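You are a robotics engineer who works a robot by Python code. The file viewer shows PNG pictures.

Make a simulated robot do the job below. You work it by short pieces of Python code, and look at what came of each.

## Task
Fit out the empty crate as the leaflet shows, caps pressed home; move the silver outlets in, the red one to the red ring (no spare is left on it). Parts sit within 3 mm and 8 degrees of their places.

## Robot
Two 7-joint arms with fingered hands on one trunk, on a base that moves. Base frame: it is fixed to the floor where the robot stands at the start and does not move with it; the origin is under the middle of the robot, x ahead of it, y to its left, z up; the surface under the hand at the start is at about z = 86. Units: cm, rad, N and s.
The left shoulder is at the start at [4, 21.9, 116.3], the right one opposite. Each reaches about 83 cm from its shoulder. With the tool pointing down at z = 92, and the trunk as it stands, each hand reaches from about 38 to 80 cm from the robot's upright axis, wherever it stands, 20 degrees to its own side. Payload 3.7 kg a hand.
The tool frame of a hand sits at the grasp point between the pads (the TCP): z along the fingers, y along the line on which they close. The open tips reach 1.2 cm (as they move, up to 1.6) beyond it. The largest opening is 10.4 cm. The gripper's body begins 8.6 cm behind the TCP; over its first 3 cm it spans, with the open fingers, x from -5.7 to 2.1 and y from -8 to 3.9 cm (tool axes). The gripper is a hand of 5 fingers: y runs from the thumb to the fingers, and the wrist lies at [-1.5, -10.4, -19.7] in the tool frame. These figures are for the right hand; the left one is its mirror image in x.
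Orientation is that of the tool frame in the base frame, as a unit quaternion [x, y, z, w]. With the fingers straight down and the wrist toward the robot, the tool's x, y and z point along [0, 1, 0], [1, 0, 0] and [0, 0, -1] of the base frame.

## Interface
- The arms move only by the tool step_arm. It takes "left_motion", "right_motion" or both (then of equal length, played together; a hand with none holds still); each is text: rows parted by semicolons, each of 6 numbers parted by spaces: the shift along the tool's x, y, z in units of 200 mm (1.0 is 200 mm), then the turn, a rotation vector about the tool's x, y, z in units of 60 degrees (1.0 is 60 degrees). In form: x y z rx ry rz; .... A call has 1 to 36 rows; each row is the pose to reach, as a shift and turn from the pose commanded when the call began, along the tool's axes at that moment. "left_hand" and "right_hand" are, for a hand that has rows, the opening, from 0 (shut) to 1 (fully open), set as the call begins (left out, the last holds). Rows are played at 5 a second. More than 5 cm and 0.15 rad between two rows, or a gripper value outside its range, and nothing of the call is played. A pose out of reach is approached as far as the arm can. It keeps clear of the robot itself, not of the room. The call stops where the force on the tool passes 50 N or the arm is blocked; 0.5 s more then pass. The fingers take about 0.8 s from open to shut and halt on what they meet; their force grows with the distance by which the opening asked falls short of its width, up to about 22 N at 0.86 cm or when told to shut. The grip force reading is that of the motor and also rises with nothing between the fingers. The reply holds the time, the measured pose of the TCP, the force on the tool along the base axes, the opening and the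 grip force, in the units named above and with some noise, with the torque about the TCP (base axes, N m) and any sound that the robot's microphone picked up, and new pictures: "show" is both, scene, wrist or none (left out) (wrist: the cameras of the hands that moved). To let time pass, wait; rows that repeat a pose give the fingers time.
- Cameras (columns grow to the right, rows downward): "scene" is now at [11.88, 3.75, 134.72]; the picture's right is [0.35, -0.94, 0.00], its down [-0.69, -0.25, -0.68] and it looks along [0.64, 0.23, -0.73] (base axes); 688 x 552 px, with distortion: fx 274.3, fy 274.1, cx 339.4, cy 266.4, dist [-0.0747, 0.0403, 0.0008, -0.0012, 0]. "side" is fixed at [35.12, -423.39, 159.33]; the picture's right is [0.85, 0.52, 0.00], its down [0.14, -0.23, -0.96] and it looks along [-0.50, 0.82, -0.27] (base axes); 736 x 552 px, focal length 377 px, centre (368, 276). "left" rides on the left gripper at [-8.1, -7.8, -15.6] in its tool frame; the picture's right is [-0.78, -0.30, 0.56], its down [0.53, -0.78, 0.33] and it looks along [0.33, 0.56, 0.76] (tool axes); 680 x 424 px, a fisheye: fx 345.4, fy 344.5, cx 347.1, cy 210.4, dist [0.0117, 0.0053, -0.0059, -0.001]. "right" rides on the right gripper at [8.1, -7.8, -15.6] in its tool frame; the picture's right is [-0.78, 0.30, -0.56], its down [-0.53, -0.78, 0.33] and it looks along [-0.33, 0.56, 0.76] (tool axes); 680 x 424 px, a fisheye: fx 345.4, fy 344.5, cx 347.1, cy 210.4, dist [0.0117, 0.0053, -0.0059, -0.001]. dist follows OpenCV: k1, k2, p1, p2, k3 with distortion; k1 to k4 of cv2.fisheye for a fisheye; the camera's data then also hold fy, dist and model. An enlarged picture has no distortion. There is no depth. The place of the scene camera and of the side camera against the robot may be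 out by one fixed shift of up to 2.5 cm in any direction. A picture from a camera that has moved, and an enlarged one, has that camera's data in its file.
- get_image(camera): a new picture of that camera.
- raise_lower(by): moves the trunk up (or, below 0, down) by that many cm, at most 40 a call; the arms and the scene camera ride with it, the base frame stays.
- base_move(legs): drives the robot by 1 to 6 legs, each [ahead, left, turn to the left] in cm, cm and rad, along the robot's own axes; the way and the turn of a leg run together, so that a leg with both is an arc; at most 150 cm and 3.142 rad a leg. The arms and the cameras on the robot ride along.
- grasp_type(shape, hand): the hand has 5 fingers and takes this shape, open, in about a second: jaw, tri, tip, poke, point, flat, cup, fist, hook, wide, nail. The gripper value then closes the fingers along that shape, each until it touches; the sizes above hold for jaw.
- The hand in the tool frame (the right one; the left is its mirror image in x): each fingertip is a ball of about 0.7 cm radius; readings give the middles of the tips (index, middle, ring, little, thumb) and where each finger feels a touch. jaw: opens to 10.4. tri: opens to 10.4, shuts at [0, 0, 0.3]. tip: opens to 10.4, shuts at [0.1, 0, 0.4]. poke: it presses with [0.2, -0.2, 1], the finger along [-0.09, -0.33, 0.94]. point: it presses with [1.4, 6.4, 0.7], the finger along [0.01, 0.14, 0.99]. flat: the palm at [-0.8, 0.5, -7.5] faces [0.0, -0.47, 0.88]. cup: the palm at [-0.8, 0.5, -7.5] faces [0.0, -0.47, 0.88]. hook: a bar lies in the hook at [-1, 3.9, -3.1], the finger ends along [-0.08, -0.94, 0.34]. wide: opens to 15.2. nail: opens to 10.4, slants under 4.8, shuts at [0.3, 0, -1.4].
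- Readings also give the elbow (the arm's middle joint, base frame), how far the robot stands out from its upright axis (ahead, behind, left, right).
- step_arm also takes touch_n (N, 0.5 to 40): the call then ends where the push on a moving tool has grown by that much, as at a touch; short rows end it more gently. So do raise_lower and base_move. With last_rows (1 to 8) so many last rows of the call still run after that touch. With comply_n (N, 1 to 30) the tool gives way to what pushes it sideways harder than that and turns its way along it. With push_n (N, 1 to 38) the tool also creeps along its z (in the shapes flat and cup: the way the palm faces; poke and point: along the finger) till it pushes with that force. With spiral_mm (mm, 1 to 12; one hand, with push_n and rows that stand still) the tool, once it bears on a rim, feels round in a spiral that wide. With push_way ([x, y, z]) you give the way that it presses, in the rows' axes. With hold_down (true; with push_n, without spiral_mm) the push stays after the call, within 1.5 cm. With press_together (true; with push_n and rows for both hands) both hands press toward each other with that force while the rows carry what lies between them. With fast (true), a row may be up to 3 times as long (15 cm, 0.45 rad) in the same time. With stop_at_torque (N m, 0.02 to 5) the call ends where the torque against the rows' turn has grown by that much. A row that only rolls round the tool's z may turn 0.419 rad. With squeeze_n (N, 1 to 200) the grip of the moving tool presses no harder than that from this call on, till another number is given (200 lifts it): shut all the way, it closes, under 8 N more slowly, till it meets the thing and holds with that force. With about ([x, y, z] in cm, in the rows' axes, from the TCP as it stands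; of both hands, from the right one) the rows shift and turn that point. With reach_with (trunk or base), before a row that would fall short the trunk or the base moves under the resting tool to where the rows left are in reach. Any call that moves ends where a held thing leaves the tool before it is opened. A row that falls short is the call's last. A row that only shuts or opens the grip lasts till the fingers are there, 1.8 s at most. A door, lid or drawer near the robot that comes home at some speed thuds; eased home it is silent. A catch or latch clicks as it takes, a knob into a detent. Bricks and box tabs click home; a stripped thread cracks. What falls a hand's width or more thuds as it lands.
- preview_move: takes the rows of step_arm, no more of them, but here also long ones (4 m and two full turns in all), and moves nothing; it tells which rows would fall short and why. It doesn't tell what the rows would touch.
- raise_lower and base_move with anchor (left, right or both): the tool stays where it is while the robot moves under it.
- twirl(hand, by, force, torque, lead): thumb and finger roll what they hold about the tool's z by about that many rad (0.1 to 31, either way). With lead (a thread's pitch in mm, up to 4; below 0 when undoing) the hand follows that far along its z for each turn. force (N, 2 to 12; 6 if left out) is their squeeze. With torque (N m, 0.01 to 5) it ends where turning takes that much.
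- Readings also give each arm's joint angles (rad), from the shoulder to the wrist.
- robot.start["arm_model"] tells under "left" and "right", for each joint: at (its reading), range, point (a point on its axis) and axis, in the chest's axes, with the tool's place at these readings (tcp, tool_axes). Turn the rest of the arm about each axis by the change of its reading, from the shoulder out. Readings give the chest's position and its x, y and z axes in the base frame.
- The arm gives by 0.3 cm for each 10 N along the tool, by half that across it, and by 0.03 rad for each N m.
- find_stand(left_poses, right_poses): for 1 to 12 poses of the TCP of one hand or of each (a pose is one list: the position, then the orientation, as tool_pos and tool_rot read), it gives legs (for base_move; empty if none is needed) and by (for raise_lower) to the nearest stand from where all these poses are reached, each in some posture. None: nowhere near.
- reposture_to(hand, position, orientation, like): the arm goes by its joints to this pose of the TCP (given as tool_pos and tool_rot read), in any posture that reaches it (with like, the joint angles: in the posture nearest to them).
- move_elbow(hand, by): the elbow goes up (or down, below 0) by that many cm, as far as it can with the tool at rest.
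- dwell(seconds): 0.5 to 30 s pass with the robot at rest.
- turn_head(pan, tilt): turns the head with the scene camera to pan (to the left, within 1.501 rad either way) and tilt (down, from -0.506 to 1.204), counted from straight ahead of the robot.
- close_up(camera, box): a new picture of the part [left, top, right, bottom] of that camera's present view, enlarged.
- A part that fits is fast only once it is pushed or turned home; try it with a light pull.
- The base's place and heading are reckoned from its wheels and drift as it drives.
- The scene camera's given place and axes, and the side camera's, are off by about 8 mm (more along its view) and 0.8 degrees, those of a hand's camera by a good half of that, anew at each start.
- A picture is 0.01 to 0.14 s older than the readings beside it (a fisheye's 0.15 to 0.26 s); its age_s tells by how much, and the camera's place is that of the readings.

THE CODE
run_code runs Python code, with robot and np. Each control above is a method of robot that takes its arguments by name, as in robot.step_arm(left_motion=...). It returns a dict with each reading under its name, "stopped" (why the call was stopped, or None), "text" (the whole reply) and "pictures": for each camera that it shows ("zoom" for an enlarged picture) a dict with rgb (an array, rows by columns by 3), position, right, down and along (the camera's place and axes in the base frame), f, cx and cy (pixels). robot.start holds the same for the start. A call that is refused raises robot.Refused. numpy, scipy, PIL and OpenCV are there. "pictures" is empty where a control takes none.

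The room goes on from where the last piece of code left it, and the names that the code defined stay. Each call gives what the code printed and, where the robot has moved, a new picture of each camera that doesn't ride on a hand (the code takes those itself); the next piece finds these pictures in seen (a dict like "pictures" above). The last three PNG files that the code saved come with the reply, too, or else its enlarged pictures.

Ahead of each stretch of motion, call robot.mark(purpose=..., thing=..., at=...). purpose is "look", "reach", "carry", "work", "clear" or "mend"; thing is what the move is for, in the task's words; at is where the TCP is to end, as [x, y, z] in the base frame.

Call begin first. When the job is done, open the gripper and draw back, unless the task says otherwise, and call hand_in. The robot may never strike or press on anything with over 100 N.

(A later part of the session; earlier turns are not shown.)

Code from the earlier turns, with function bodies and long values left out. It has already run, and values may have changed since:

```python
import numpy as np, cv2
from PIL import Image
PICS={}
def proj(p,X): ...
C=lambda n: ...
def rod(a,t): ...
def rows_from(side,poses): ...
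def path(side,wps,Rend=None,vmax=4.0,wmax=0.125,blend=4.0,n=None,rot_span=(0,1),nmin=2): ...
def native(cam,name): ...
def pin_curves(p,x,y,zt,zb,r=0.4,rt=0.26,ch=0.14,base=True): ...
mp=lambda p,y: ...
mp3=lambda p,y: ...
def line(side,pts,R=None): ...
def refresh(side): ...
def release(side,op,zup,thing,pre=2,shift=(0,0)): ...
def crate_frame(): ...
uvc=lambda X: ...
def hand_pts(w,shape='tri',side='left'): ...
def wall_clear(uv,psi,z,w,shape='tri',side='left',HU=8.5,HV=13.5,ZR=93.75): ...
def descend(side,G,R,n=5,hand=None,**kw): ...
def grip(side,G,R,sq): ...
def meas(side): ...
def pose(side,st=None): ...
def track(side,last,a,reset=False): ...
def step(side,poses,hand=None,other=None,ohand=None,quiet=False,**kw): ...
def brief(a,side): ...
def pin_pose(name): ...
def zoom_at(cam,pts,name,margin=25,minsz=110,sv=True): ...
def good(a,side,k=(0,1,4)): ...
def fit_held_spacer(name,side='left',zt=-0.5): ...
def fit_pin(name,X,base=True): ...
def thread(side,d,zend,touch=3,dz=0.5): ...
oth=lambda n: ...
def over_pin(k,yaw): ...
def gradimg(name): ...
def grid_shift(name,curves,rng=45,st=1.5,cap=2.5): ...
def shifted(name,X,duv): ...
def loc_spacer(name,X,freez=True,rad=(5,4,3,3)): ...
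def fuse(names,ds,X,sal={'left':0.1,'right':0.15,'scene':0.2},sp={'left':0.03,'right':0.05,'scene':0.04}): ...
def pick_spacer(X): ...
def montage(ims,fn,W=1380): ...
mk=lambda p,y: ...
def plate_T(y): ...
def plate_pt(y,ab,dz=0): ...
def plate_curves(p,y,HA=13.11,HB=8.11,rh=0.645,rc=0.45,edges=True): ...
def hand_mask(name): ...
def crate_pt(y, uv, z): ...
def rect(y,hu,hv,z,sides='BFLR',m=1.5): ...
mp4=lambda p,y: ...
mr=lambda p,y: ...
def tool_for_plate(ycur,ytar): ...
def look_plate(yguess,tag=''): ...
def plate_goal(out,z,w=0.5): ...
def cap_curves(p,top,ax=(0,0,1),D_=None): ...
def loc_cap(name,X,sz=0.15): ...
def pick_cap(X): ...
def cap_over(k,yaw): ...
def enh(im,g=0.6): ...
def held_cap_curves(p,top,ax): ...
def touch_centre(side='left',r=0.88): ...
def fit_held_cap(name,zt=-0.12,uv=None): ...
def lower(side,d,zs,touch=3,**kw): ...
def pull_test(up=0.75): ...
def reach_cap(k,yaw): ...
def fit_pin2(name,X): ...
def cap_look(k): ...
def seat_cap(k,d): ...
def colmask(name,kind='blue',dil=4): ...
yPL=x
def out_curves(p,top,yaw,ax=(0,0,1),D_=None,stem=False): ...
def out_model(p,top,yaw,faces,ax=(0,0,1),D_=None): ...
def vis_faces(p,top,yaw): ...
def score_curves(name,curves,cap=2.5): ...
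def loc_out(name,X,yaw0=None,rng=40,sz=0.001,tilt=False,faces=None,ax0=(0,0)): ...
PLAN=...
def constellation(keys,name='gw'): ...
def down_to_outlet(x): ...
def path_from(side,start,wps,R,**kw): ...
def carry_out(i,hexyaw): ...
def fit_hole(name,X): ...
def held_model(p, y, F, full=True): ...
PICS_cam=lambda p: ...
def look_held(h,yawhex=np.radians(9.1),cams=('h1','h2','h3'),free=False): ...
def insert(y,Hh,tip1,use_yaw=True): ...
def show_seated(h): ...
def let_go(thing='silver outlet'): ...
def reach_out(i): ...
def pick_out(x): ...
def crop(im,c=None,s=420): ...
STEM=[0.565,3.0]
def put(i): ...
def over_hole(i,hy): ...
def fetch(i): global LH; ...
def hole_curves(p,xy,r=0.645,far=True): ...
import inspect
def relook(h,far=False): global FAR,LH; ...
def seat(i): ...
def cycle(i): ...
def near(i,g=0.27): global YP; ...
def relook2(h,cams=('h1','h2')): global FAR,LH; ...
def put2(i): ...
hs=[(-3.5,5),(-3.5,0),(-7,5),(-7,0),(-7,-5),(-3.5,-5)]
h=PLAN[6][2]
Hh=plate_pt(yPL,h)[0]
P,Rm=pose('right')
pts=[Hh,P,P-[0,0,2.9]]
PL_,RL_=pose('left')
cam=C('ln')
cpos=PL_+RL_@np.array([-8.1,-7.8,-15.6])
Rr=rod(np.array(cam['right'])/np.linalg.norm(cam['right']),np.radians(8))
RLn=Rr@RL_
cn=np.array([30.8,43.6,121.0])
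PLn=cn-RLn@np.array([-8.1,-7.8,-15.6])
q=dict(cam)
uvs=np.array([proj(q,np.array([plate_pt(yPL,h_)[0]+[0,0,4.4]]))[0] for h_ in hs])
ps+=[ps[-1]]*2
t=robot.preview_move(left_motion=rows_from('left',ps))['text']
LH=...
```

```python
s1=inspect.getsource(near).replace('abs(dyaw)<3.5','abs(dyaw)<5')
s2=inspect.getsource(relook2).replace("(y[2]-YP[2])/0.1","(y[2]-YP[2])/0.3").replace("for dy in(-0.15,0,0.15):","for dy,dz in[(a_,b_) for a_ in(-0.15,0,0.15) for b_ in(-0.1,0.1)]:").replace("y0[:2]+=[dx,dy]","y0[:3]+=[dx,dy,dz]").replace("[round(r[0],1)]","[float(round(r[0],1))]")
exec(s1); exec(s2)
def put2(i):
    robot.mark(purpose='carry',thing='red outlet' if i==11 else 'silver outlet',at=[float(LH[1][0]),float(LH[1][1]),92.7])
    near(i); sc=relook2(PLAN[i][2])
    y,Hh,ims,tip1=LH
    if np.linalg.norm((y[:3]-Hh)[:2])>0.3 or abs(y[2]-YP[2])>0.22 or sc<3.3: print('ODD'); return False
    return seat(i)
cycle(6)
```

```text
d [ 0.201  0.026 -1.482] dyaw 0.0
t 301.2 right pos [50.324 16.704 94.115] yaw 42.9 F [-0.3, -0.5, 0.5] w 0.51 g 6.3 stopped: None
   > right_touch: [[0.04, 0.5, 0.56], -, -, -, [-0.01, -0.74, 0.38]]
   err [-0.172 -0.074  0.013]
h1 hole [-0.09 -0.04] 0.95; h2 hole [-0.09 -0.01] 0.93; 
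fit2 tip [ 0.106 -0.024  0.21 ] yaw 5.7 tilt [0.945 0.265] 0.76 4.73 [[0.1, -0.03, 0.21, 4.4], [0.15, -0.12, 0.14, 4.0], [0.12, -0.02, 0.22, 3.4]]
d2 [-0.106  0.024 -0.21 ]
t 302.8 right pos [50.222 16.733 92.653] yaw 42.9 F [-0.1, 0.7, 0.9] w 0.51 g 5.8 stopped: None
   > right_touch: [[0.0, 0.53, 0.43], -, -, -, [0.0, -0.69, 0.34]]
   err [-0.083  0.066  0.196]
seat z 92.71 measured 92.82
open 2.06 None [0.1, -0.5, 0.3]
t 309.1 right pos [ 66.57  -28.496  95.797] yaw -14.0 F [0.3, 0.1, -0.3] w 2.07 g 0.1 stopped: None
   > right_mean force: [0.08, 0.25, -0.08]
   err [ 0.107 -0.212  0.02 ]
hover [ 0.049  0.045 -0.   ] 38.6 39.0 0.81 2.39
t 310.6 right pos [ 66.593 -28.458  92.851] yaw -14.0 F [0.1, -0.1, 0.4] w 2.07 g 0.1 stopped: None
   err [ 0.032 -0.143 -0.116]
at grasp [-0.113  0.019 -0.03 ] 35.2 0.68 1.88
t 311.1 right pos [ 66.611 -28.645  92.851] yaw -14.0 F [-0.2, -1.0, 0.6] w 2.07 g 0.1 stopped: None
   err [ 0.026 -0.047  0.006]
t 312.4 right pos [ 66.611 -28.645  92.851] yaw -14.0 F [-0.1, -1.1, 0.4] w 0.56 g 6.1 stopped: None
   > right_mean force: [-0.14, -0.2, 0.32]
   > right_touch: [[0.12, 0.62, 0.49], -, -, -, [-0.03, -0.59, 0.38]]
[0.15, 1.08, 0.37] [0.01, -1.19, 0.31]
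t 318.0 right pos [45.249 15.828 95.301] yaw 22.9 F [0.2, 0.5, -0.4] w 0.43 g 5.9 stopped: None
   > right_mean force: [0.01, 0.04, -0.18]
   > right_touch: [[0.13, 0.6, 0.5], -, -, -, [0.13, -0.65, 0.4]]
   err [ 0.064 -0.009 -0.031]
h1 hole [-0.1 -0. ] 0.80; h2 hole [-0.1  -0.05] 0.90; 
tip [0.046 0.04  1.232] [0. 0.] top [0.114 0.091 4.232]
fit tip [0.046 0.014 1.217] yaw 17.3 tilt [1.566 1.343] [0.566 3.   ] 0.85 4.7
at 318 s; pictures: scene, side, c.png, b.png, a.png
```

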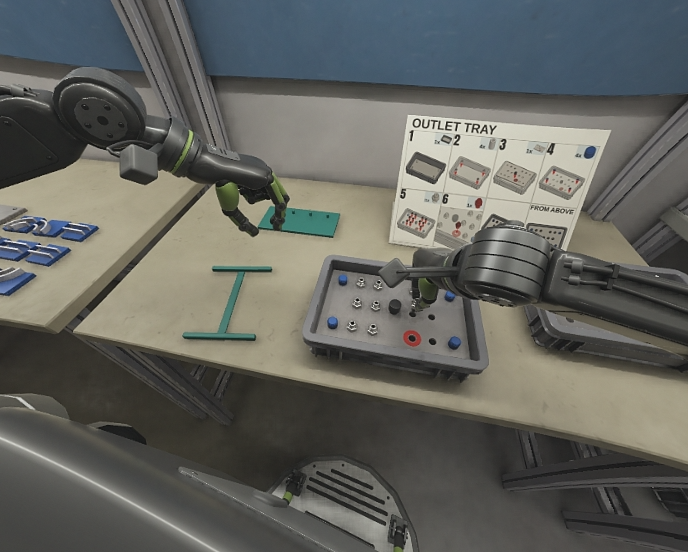

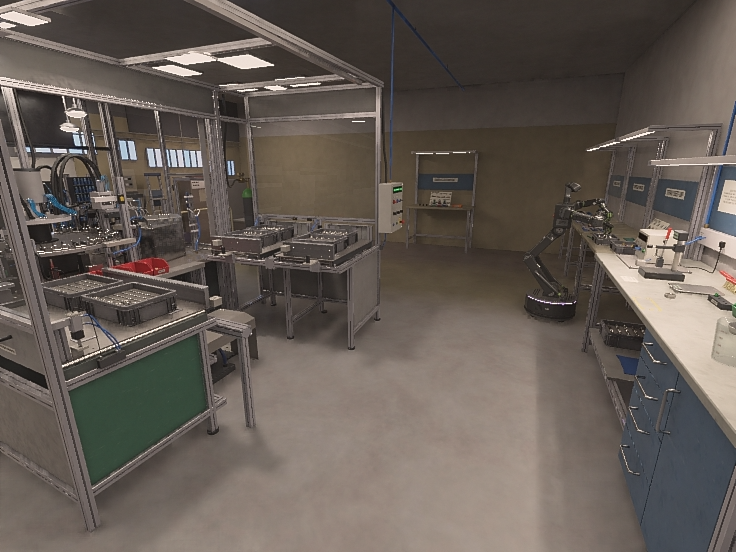

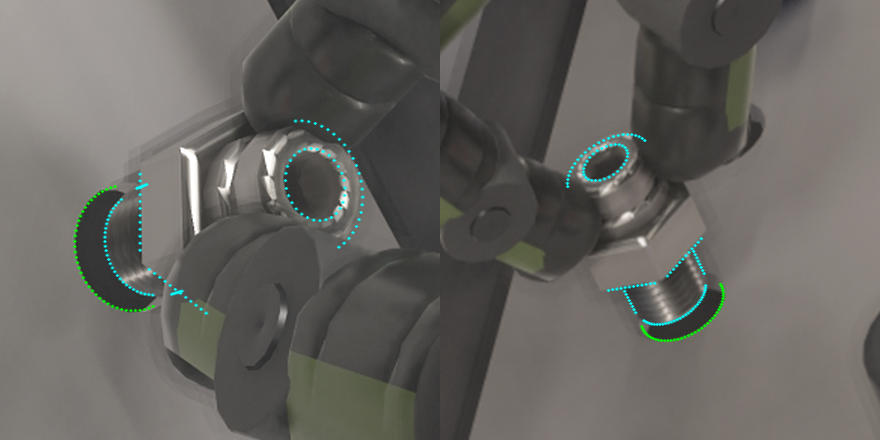

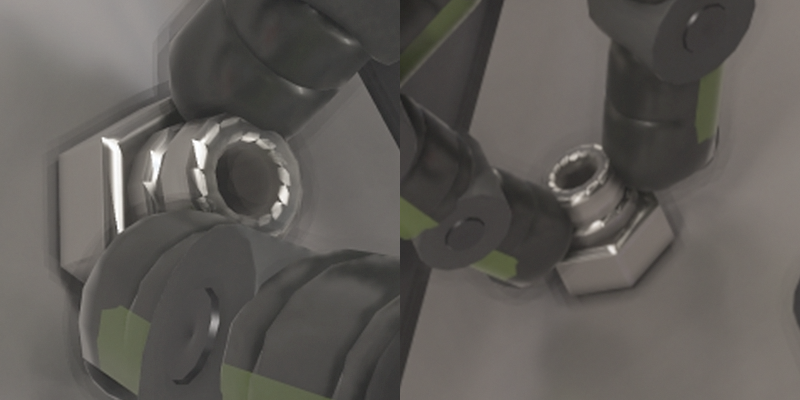

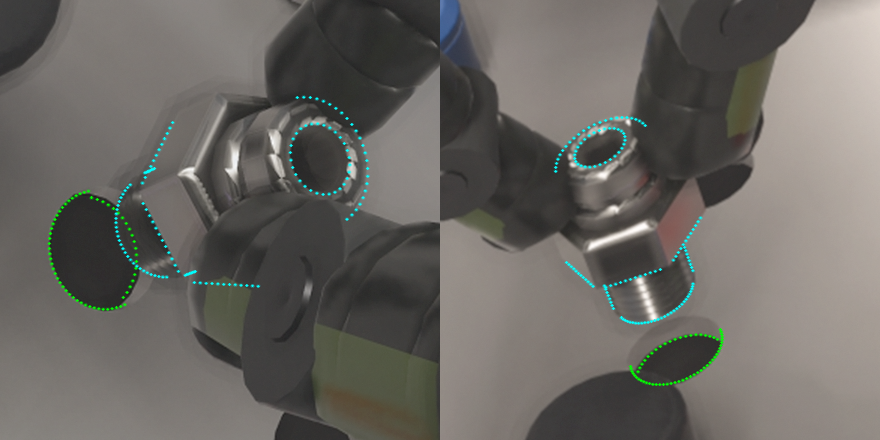

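```python
cycle(7)
```

```text
d [-0.046 -0.023 -1.222] dyaw -6.145717264377824
t 319.1 right pos [45.206 15.809 94.347] yaw 16.8 F [0.0, 0.6, -0.6] w 0.42 g 5.7 stopped: None
   > right_touch: [[0.11, 0.66, 0.51], -, -, -, [0.04, -0.6, 0.37]]
   err [ 0.024  0.028 -0.02 ]
h1 hole [-0.07  0.08] 0.95; h2 hole [-0.16 -0.05] 0.72; 
fit2 tip [ 0.024 -0.101  0.222] yaw 11.8 tilt [1.35  1.279] 0.66 3.82 [[0.01, -0.06, 0.24, 3.6], [0.01, -0.06, 0.25, 3.5], [0.02, -0.09, 0.28, 3.2]]
d2 [-0.024  0.101 -0.222]
t 320.4 right pos [45.274 15.998 93.928] yaw 17.0 F [-0.5, 0.0, -0.2] w 0.36 g 5.8 stopped: stopped in row 4 (right hand): the force on the tool changed by as much as was asked; the commanded pose now lies on the row's line, as far along as the tool got
   > right_touch: [[0.15, 0.68, 0.51], -, -, -, [0.08, -0.52, 0.39]]
   > stopped in row 4 (right hand): the force on the tool changed by as much as was asked; the commanded pose now lies on the row's line, as far along as the tool got
   err [0.089 0.104 1.083]
seat z 92.93 measured 93.93
NOT SEATED
at 320 s; pictures: scene, side, c.png, b.png
```

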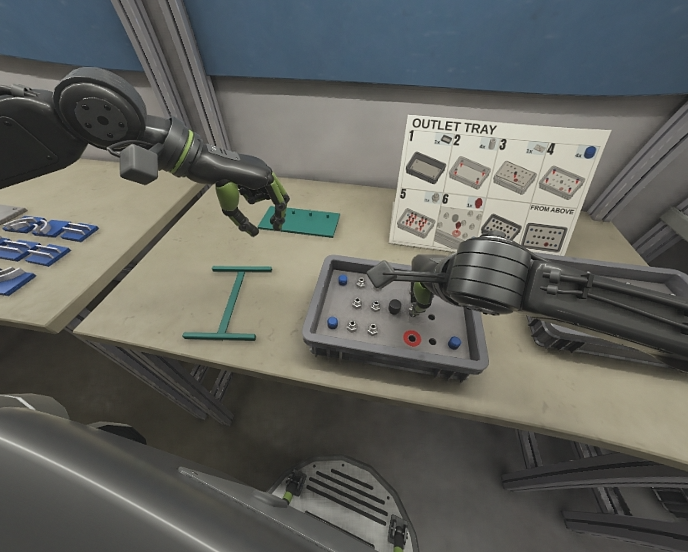

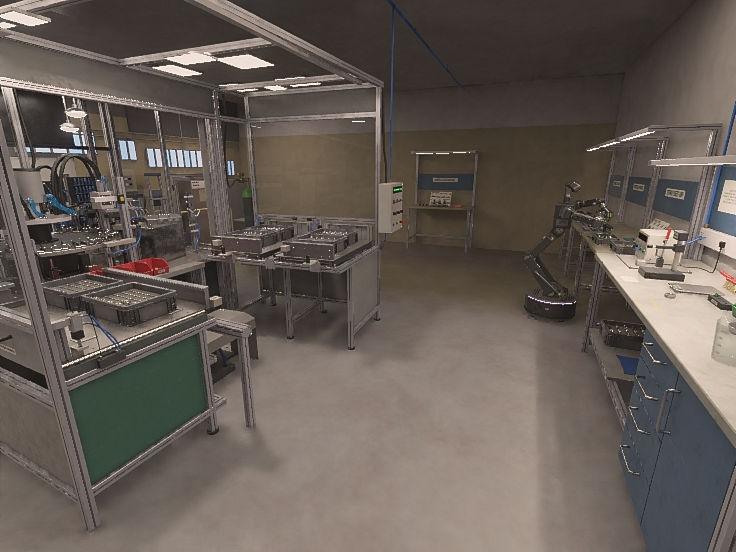

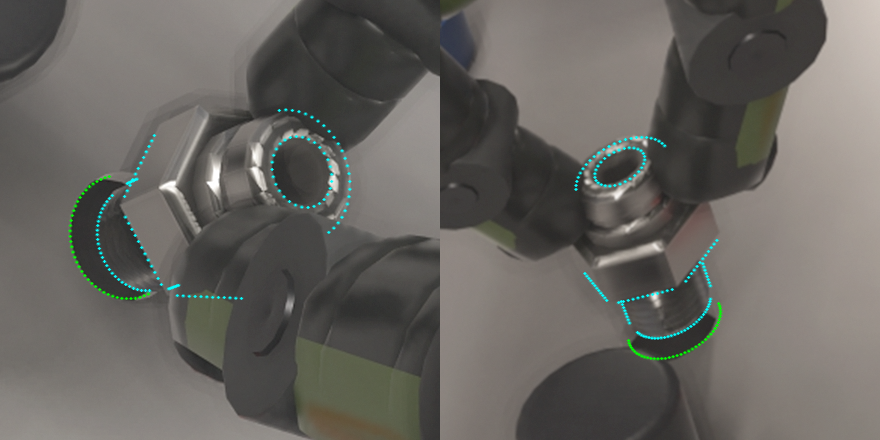

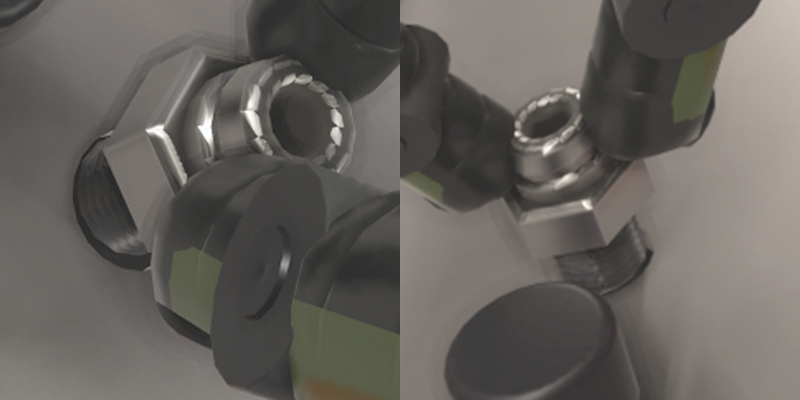

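```python
LH=relook(PLAN[7][2],far=False)
montage([crop(enh(PICS[n]['rgb'],.7),s=600) for n in('h1','h2')],'b.png'); print(pose('right')[0],meas('right')[0])
```

```text
h1 hole [-0.1   0.17] 0.92; h2 hole [-0.15 -0.07] 0.76; 
tip [ 0.047 -0.048 -0.232] [0.06 0.06] top [0.205 0.125 2.768]
fit tip [ 0.055  0.018 -0.164] yaw 6.8 tilt [2.433 1.607] [0.581 3.   ] 0.67 3.73
[45.274 15.998 93.928] [45.274 15.998 93.928]
at 320 s; pictures: a.png, b.png
```

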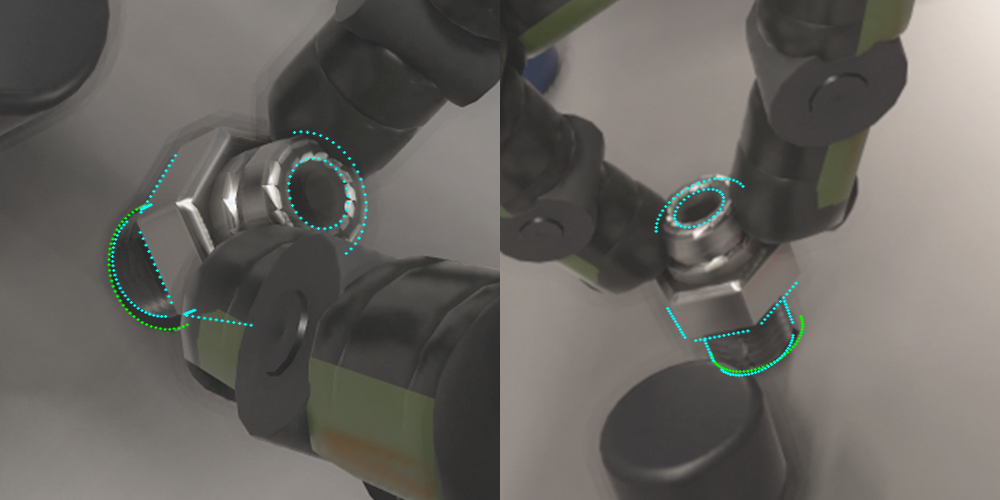

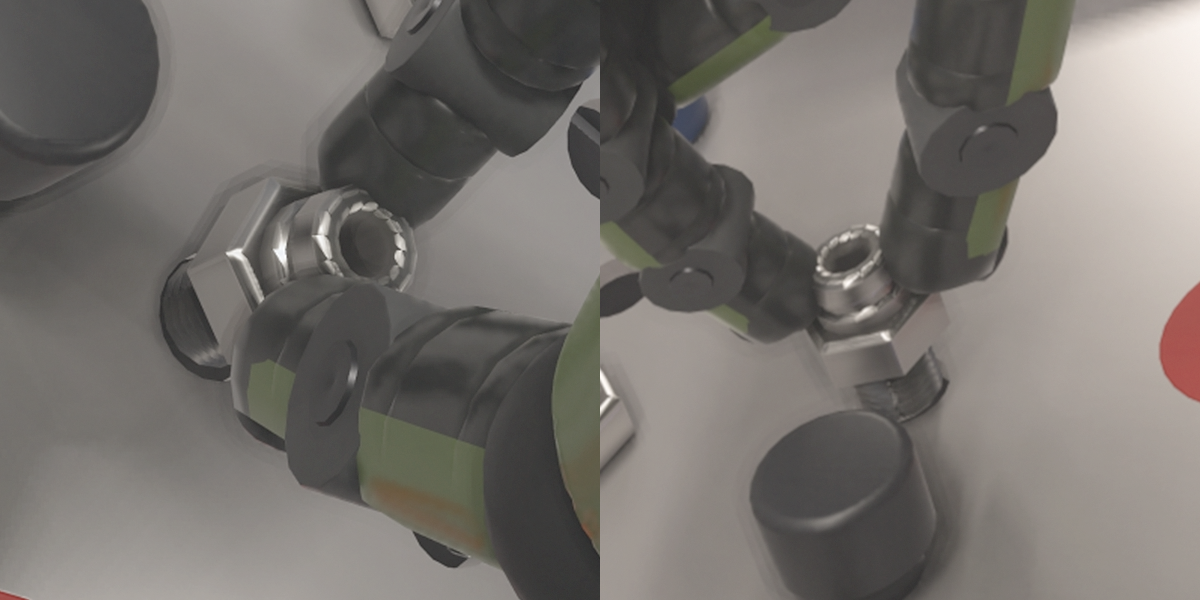

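```python
P,Rm=pose('right'); Hh=LH[1]
robot.mark(purpose='carry',thing='silver outlet',at=[float(Hh[0]),float(Hh[1]),92.8])
d=np.array([-0.14,-0.08])
a=step('right',[(np.array([P[0]+d[0],P[1]+d[1],P[2]-z]),Rm) for z in (0.05,0.3,0.6,0.9,1.15)],touch_n=3)
montage([crop(im,s=450) for im in show_seated(PLAN[7][2])],'b.png')
```

```text
t 321.6 right pos [45.046 15.779 93.999] yaw 17.0 F [0.2, -0.1, 1.1] w 0.41 g 6.0 stopped: stopped in row 3 (right hand): the force on the tool changed by as much as was asked; the commanded pose now lies on the row's line, as far along as the tool got
   > right_touch: [[0.04, 0.62, 0.49], -, -, -, [0.09, -0.52, 0.41]]
   > stopped in row 3 (right hand): the force on the tool changed by as much as was asked; the commanded pose now lies on the row's line, as far along as the tool got
   err [-0.088 -0.139  1.221]
at 322 s; pictures: scene, side, b.png
```

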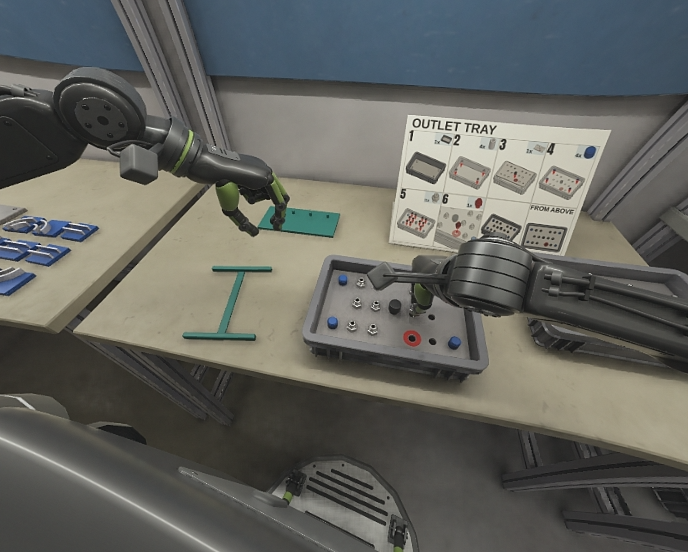

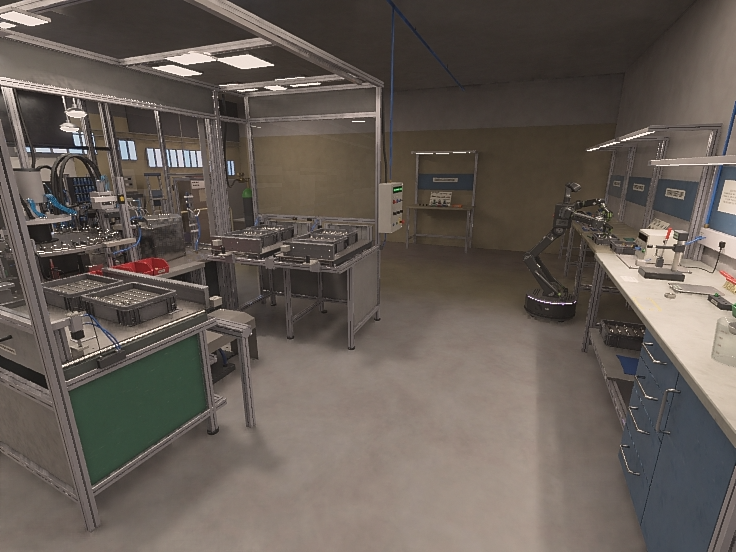

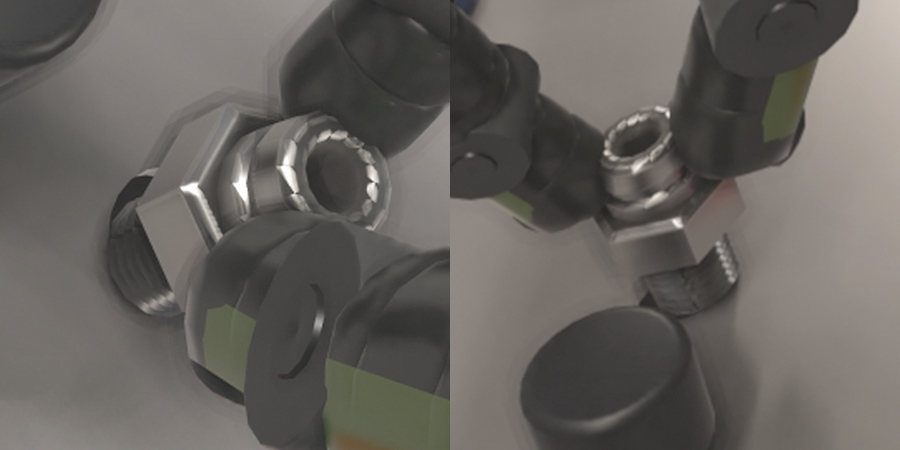

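```python
YP=LH[0].copy(); Hh=LH[1]; YP[:3]=Hh+[-0.12,-0.05,0.0]; YP[3]=np.radians(10); YP[4:6]=np.radians([1.5,1.2]); YP[6:]=STEM
sc=relook2(PLAN[7][2])
montage([crop(LH[2][n],s=600) for n in('h1','h2')],'c.png')
montage([crop(enh(PICS[n]['rgb'],.6),s=600) for n in('h1','h2')],'b.png')
zoom_at('scene',[Hh,Hh+[0,0,3]],'h3',margin=10,minsz=60,sv=False); Image.fromarray(enh(PICS['h3']['rgb'],.7)).save('a.png')
```

```text
h1 hole [-0.26 -0.09] 0.87; h2 hole [-0.35 -0.14] 0.80; 
fit2 tip [ 0.011  0.076 -0.116] yaw 7.5 tilt [3.148 0.695] 0.66 3.46 [[-0.04, 0.1, -0.06, 3.1], [0.08, 0.1, -0.05, 2.9], [-0.1, 0.1, -0.01, 2.6]]
at 322 s; pictures: c.png, b.png, a.png
```

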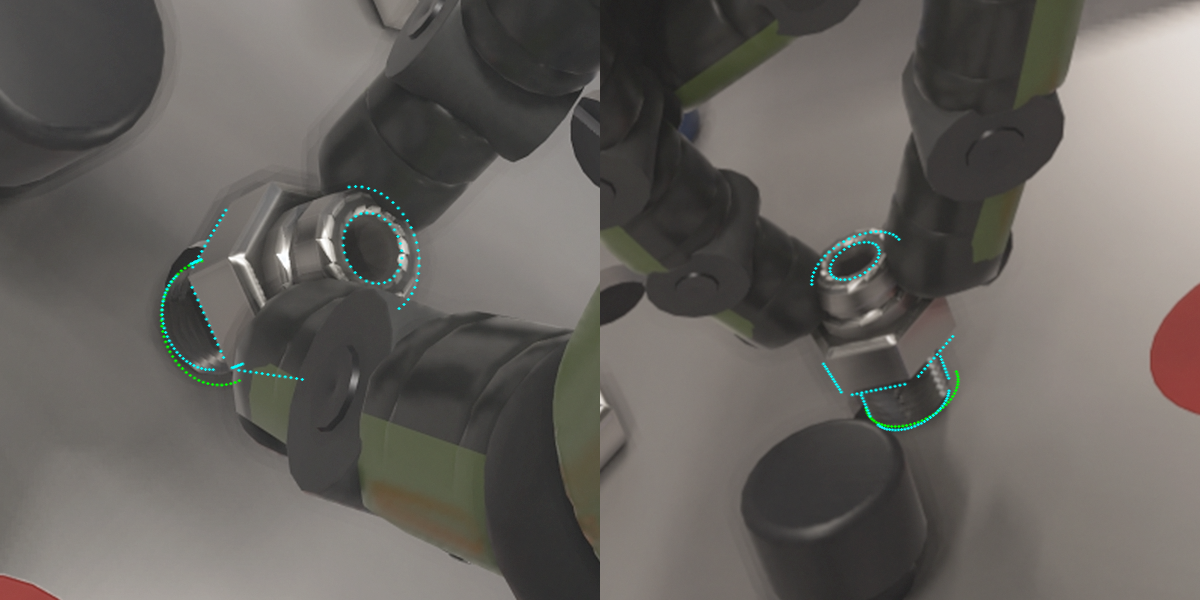

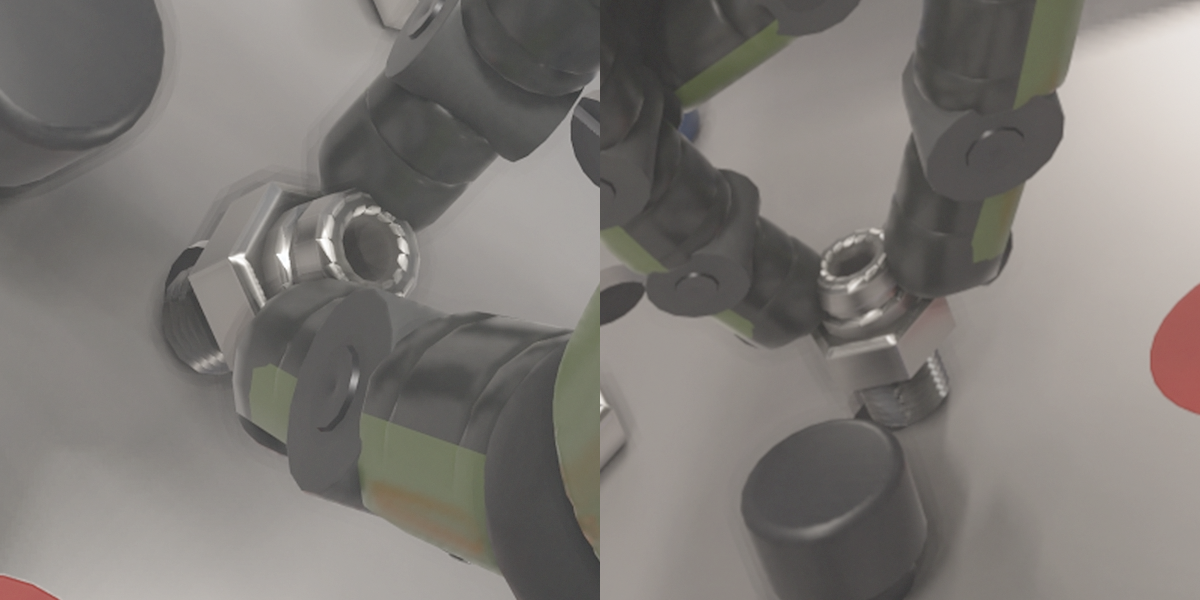

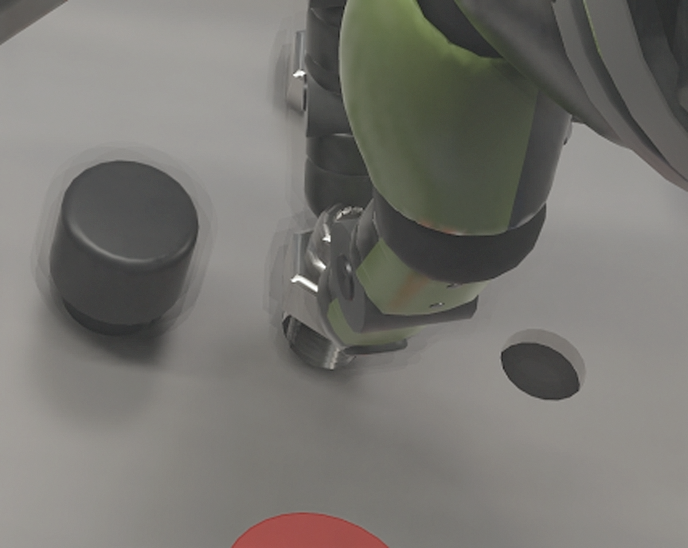

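```python
P,Rm=pose('right')
robot.mark(purpose='mend',thing='silver outlet',at=[float(Hh[0]),float(Hh[1]),92.8])
ps=[(P+[u,u,0],Rm) for u in (0.04,0.08,0.11,0.13,0.13,0.13,0.13,0.13,0.13)]
a=step('right',ps,push_n=2); print(a['text'][:900])
montage([crop(im,s=550) for im in show_seated(PLAN[7][2])],'b.png')
```

```text
t 323.9 right pos [45.199 15.953 93.97 ] yaw 17.0 F [-0.2, 0.2, 2.3] w 0.56 g 6.8 stopped: None
   > right_mean force: [-0.14, -0.39, 1.91]
   > right_touch: [[0.07, 0.62, 0.54], -, -, -, [0.15, -0.57, 0.45]]
   err [ 0.024  0.044 -0.029]
time: 323.9
left_tool_pos: [42.72, 42.39, 105.98]
left_tool_rot: [0.918, 0.391, 0.004, 0.06]
left_contact_force: [-0.4, -0.1, 0.5]
left_mean force: [-0.03, -0.12, -0.09]
left_ft_torque: [0.03, -0.01, 0.01]
left_grip_width: 2.2
left_grasp_force: 0.0
left_shape: tri
left_fingertips: [[-0.83, 1.78, 0.35], [0.93, 1.81, 0.44], [2.49, -0.65, -5.59], [3.62, -0.79, -6.24], [-0.08, -1.77, 0.23]]
left_joint angles: [1.869, 1.436, -1.578, 2.185, 1.806, -1.023, 0.01]
left_elbow: [13.36, 71.27, 117.84]
right_tool_pos: [45.18, 15.89, 93.88]
right_tool_rot: [0.595, 0.804, -0.002, 0.0]
right_contact_force: [-0.2, 0.2, 2.3]
right_mean force: [-0.14, -0.39, 1.91]
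right_ft_torque: [0.02, 0.02, 0.0]
right_grip_width: 0.56
right_grasp_force: 6.8
right_shape: tip
right_fingertips: [[0.09, 1.0, 0.37], [-0.77, -0.31, -5.87], [-2.46, -0.46, -6.51], [-3.71, -0.53, -7.1], [-0.02, -1.19, 0.32]]
right_touch: [[0.07,
at 324 s; pictures: scene, side, b.png
```

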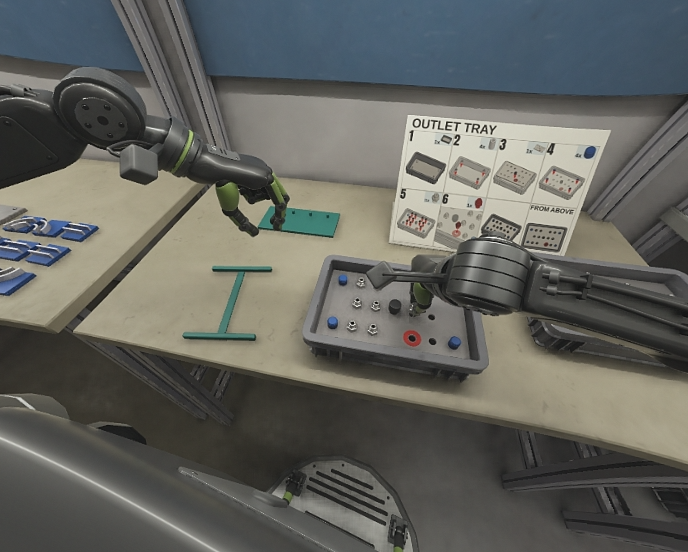

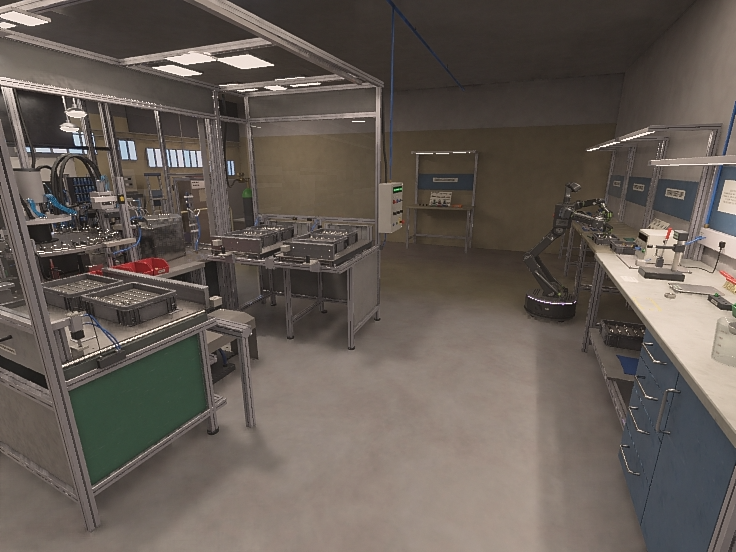

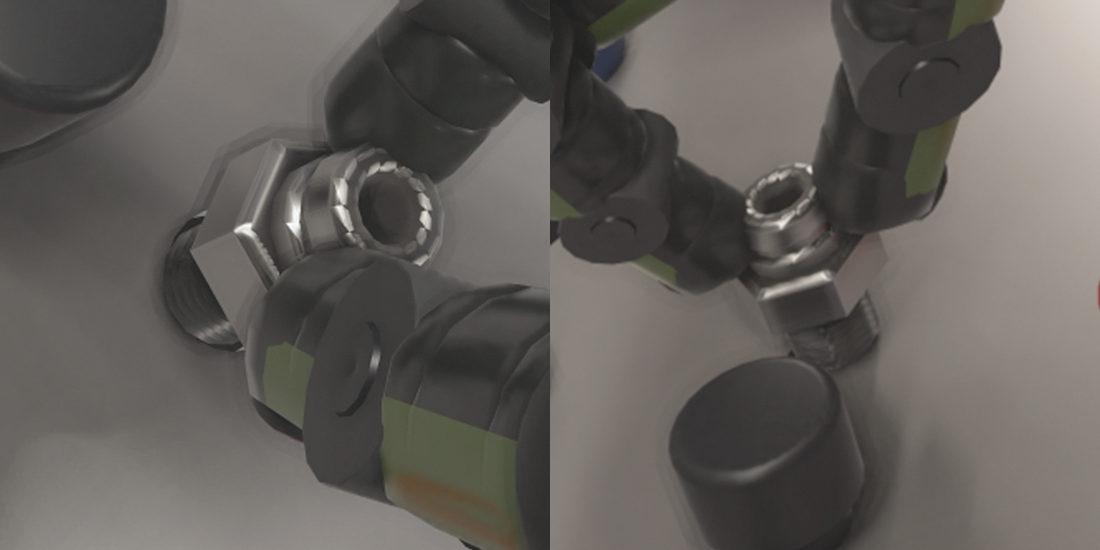

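```python
P,Rm=pose('right')
dv=np.array([0.085,-0.10,0])
ps=[(P+dv*u,Rm) for u in (0.3,0.6,0.85,1,1,1,1,1,1)]
a=step('right',ps,push_n=2)
montage([crop(im,s=550) for im in show_seated(PLAN[7][2])],'b.png')
```

```text
t 326.1 right pos [45.21  15.921 93.493] yaw 17.0 F [-0.4, -0.1, 0.2] w 0.56 g 6.0 stopped: None
   > right_mean force: [0.2, -0.02, 0.16]
   > right_touch: [[0.11, 0.58, 0.49], -, -, -, [-0.04, -0.61, 0.32]]
   err [-0.074  0.068 -0.477]
at 326 s; pictures: scene, side, b.png
```

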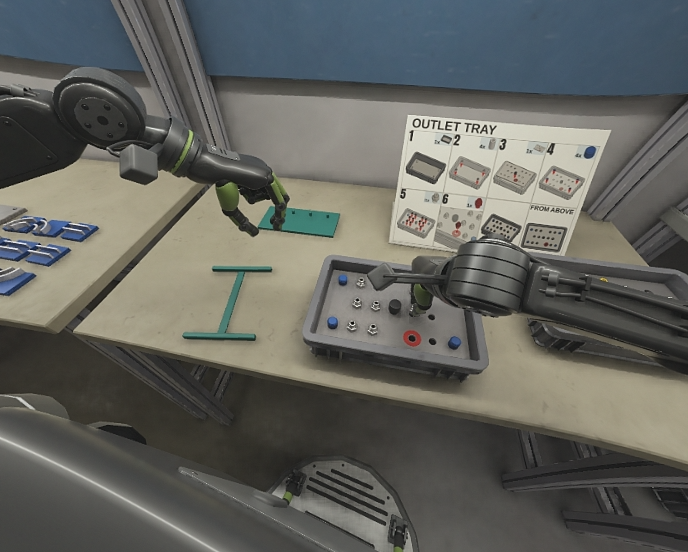

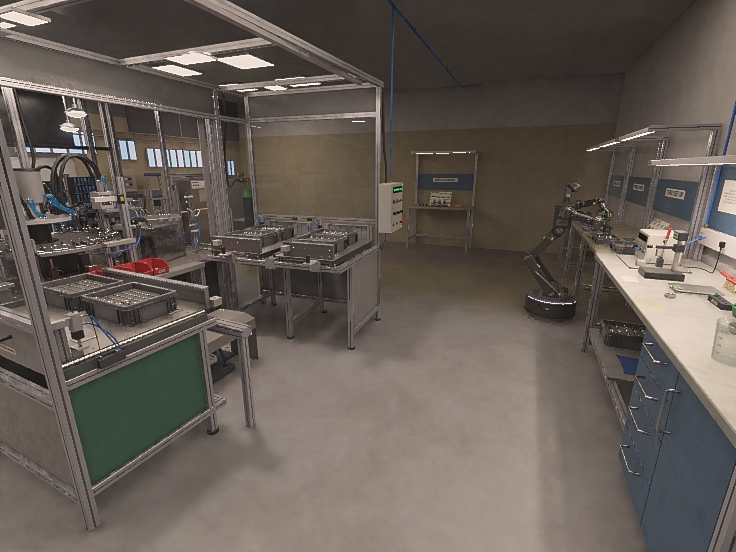

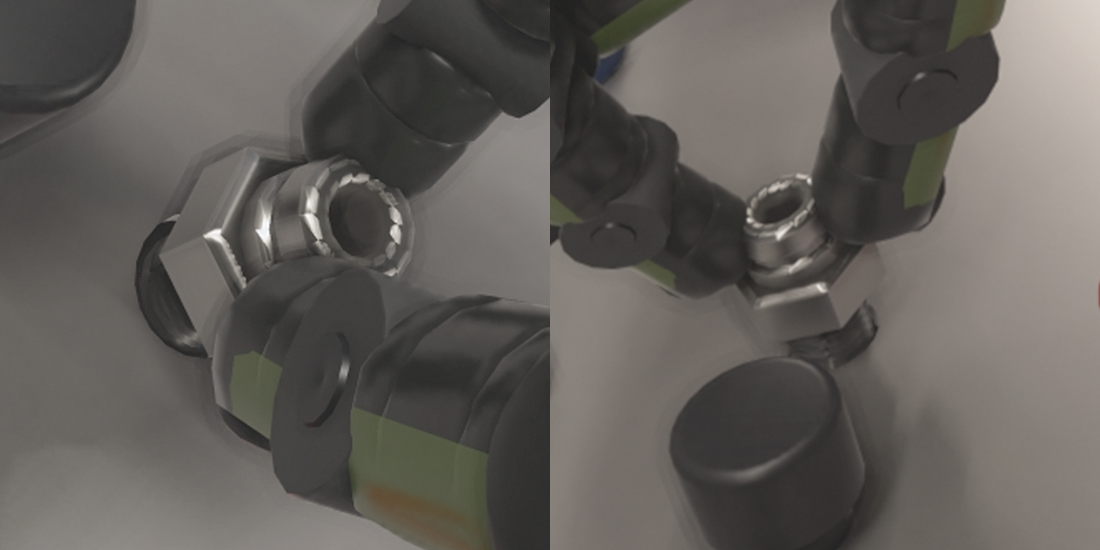

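```python
P,Rm=pose('right')
robot.mark(purpose='carry',thing='silver outlet',at=[float(Hh[0]),float(Hh[1]),92.8])
a=step('right',[(P-[0,0,z],Rm) for z in (0.3,0.6,0.8)],touch_n=2.5)
montage([crop(im,s=400) for im in show_seated(PLAN[7][2])],'b.png')
if meas('right')[0][2]<93.0:
    let_go(); fetch(8)
```

```text
t 327.1 right pos [45.265 15.908 92.776] yaw 17.0 F [-0.1, -0.5, 2.1] w 0.56 g 6.0 stopped: None
   > right_touch: [[0.11, 0.66, 0.47], -, -, -, [0.01, -0.59, 0.43]]
   err [ 0.109 -0.026  0.167]
open 1.98 None [-0.8, -0.5, 0.1]
t 333.5 right pos [ 60.924 -24.849  95.784] yaw 17.0 F [0.8, 0.2, 0.6] w 1.98 g 0.0 stopped: None
   > right_mean force: [0.05, -0.07, 0.1]
   err [-0.171 -0.099 -0.036]
hover [ 0.01  0.08 -0.  ] 47.2 47.4 0.82 2.42
t 334.8 right pos [ 60.95  -24.786  92.883] yaw 17.0 F [0.1, 0.2, 0.5] w 1.98 g 0.1 stopped: None
   err [-0.15  -0.087  0.065]
at grasp [ 0.106 -0.002 -0.03 ] 47.1 0.68 2.04
t 336.1 right pos [ 60.95  -24.786  92.883] yaw 17.0 F [2.1, 0.3, -0.1] w 0.62 g 5.9 stopped: None
   > right_mean force: [0.25, 0.09, 0.13]
   > right_touch: [[0.12, 0.49, 0.44], -, -, -, [0.03, -0.71, 0.26]]
[0.23, 1.05, 0.52] [-0.01, -1.25, 0.36]
t 341.0 right pos [50.759 13.188 95.323] yaw 41.8 F [-0.8, -0.2, -1.0] w 0.57 g 6.3 stopped: None
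   > right_mean force: [0.08, -0.14, -0.18]
   > right_touch: [[0.14, 0.57, 0.44], -, -, -, [0.07, -0.68, 0.26]]
   err [0.079 0.007 0.01 ]
h1 hole [-0.16 -0.01] 0.80; h2 hole [-0.1  -0.03] 1.00; 
tip [ 0.032 -0.051  1.27 ] [0. 0.] top [ 0.072 -0.052  4.27 ]
fit tip [ 0.029 -0.047  1.277] yaw 14.9 tilt [ 0.975 -0.139] [0.565 3.   ] 0.79 4.55
at 341 s; pictures: scene, side, b.png, a.png
```

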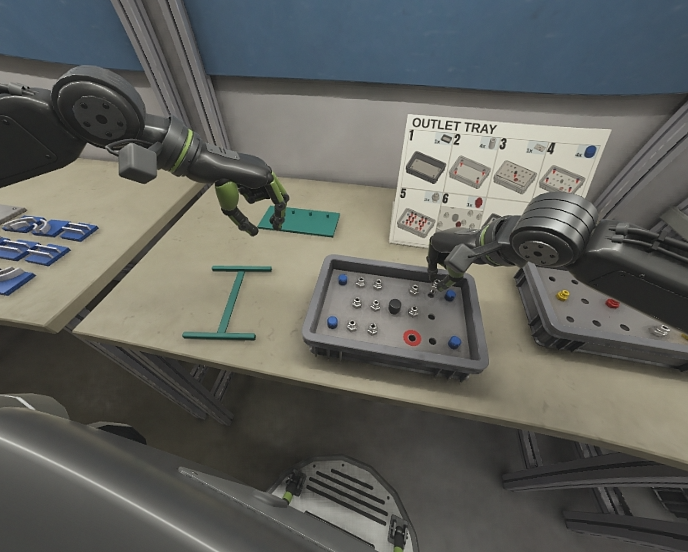

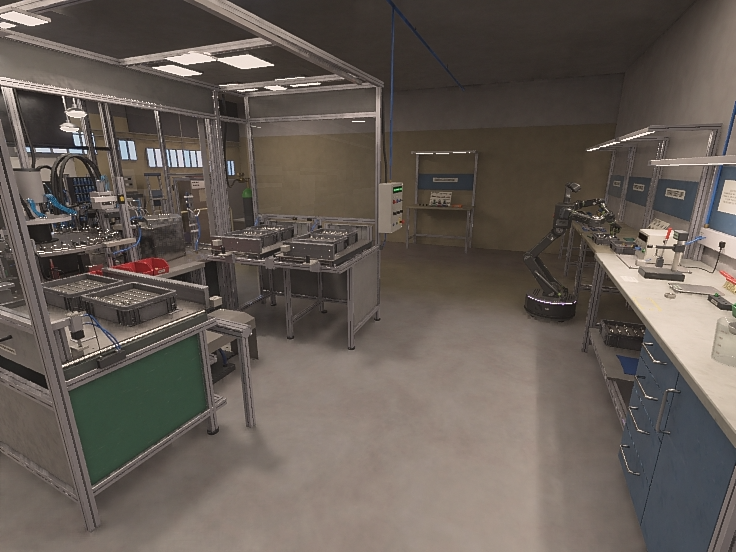

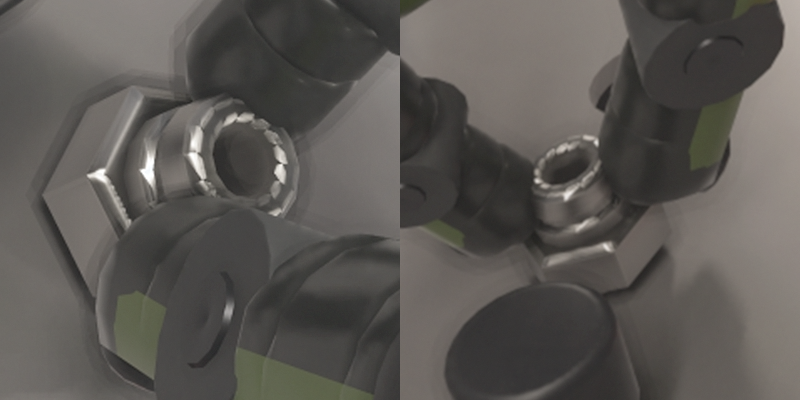

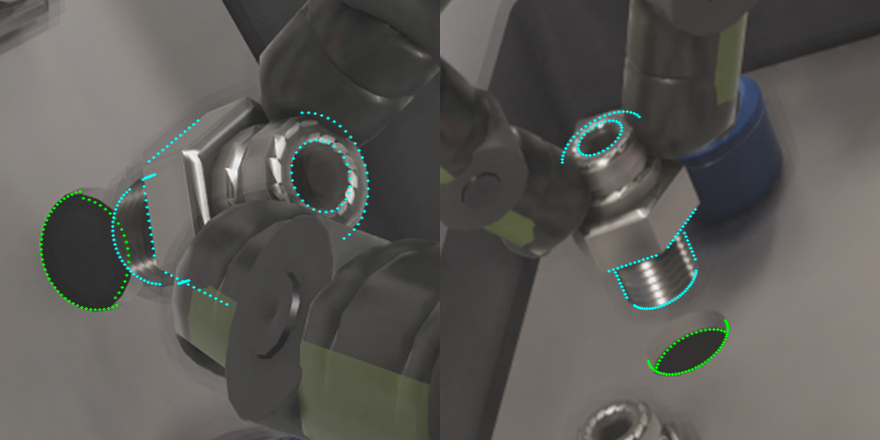

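```python
cycle(8)
```

```text
d [-0.03   0.048 -1.275] dyaw -4.3155717784548635
t 341.9 right pos [50.723 13.255 94.316] yaw 37.5 F [-0.1, -0.3, -0.6] w 0.55 g 6.4 stopped: None
   > right_touch: [[0.21, 0.53, 0.36], -, -, -, [0.11, -0.72, 0.34]]
   err [-0.037  0.111 -0.012]
h1 hole [-0.23  0.1 ] 0.93; h2 hole [-0.11 -0.04] 1.00; 
fit2 tip [-0.058 -0.076  0.421] yaw 13.1 tilt [ 1.07  -0.612] 0.66 4.07 [[-0.04, -0.07, 0.44, 3.9], [-0.08, -0.03, 0.5, 3.4], [0.05, -0.08, 0.29, 3.1]]
d2 [ 0.058  0.076 -0.421]
t 344.0 right pos [50.784 13.314 92.827] yaw 37.6 F [-0.1, 0.1, 0.9] w 0.64 g 5.6 stopped: stopped in row 6 (right hand): the force on the tool changed by as much as was asked; the commanded pose now lies on the row's line, as far along as the tool got
   > right_touch: [[0.17, 0.45, 0.56], -, -, -, [0.1, -0.71, 0.24]]
   > stopped in row 6 (right hand): the force on the tool changed by as much as was asked; the commanded pose now lies on the row's line, as far along as the tool got
   err [ 0.012 -0.005  0.212]
seat z 92.7 measured 92.83
open 2.0 None [-0.2, -0.7, 0.2]
t 350.1 right pos [ 61.562 -29.269  95.677] yaw 20.0 F [0.4, 0.0, -0.2] w 2.27 g 0.2 stopped: None
   > right_mean force: [0.17, 0.1, 0.4]
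   err [-0.155 -0.034 -0.243]
hover [ 0.112  0.03  -0.   ] 56.4 56.4 0.82 2.62
t 351.5 right pos [ 61.689 -29.222  92.837] yaw 19.9 F [0.1, -0.1, 0.0] w 2.27 g 0.0 stopped: None
   err [-0.071  0.031 -0.097]
at grasp [-0.028 -0.143 -0.03 ] 56.1 0.8 1.91
t 352.8 right pos [ 61.689 -29.222  92.837] yaw 19.9 F [-0.1, -0.5, -1.2] w 0.97 g 5.6 stopped: None
   > right_mean force: [-0.48, -0.16, 0.16]
   > right_touch: [[0.13, 0.73, 0.4], -, -, -, [-0.13, -0.69, 0.45]]
[0.13, 1.27, 0.41] [0.0, -1.05, 0.34]
t 358.0 right pos [45.852 12.42  95.349] yaw 35.9 F [-0.1, 0.5, -0.8] w 0.97 g 6.5 stopped: None
   > right_mean force: [0.16, -0.06, -0.4]
   > right_touch: [[0.13, 0.75, 0.45], -, -, -, [-0.04, -0.54, 0.37]]
   err [0.189 0.137 0.146]
h1 hole [-0.18 -0.  ] 0.68; h2 hole [-0.11 -0.02] 0.95; 
tip [0.32  0.095 1.559] [0.01 0.01] top [0.258 0.055 4.559]
fit tip [0.335 0.067 1.557] yaw 20.8 tilt [-0.652  0.02 ] [0.565 3.   ] 0.73 4.13
at 358 s; pictures: scene, side, c.png, b.png, a.png
```

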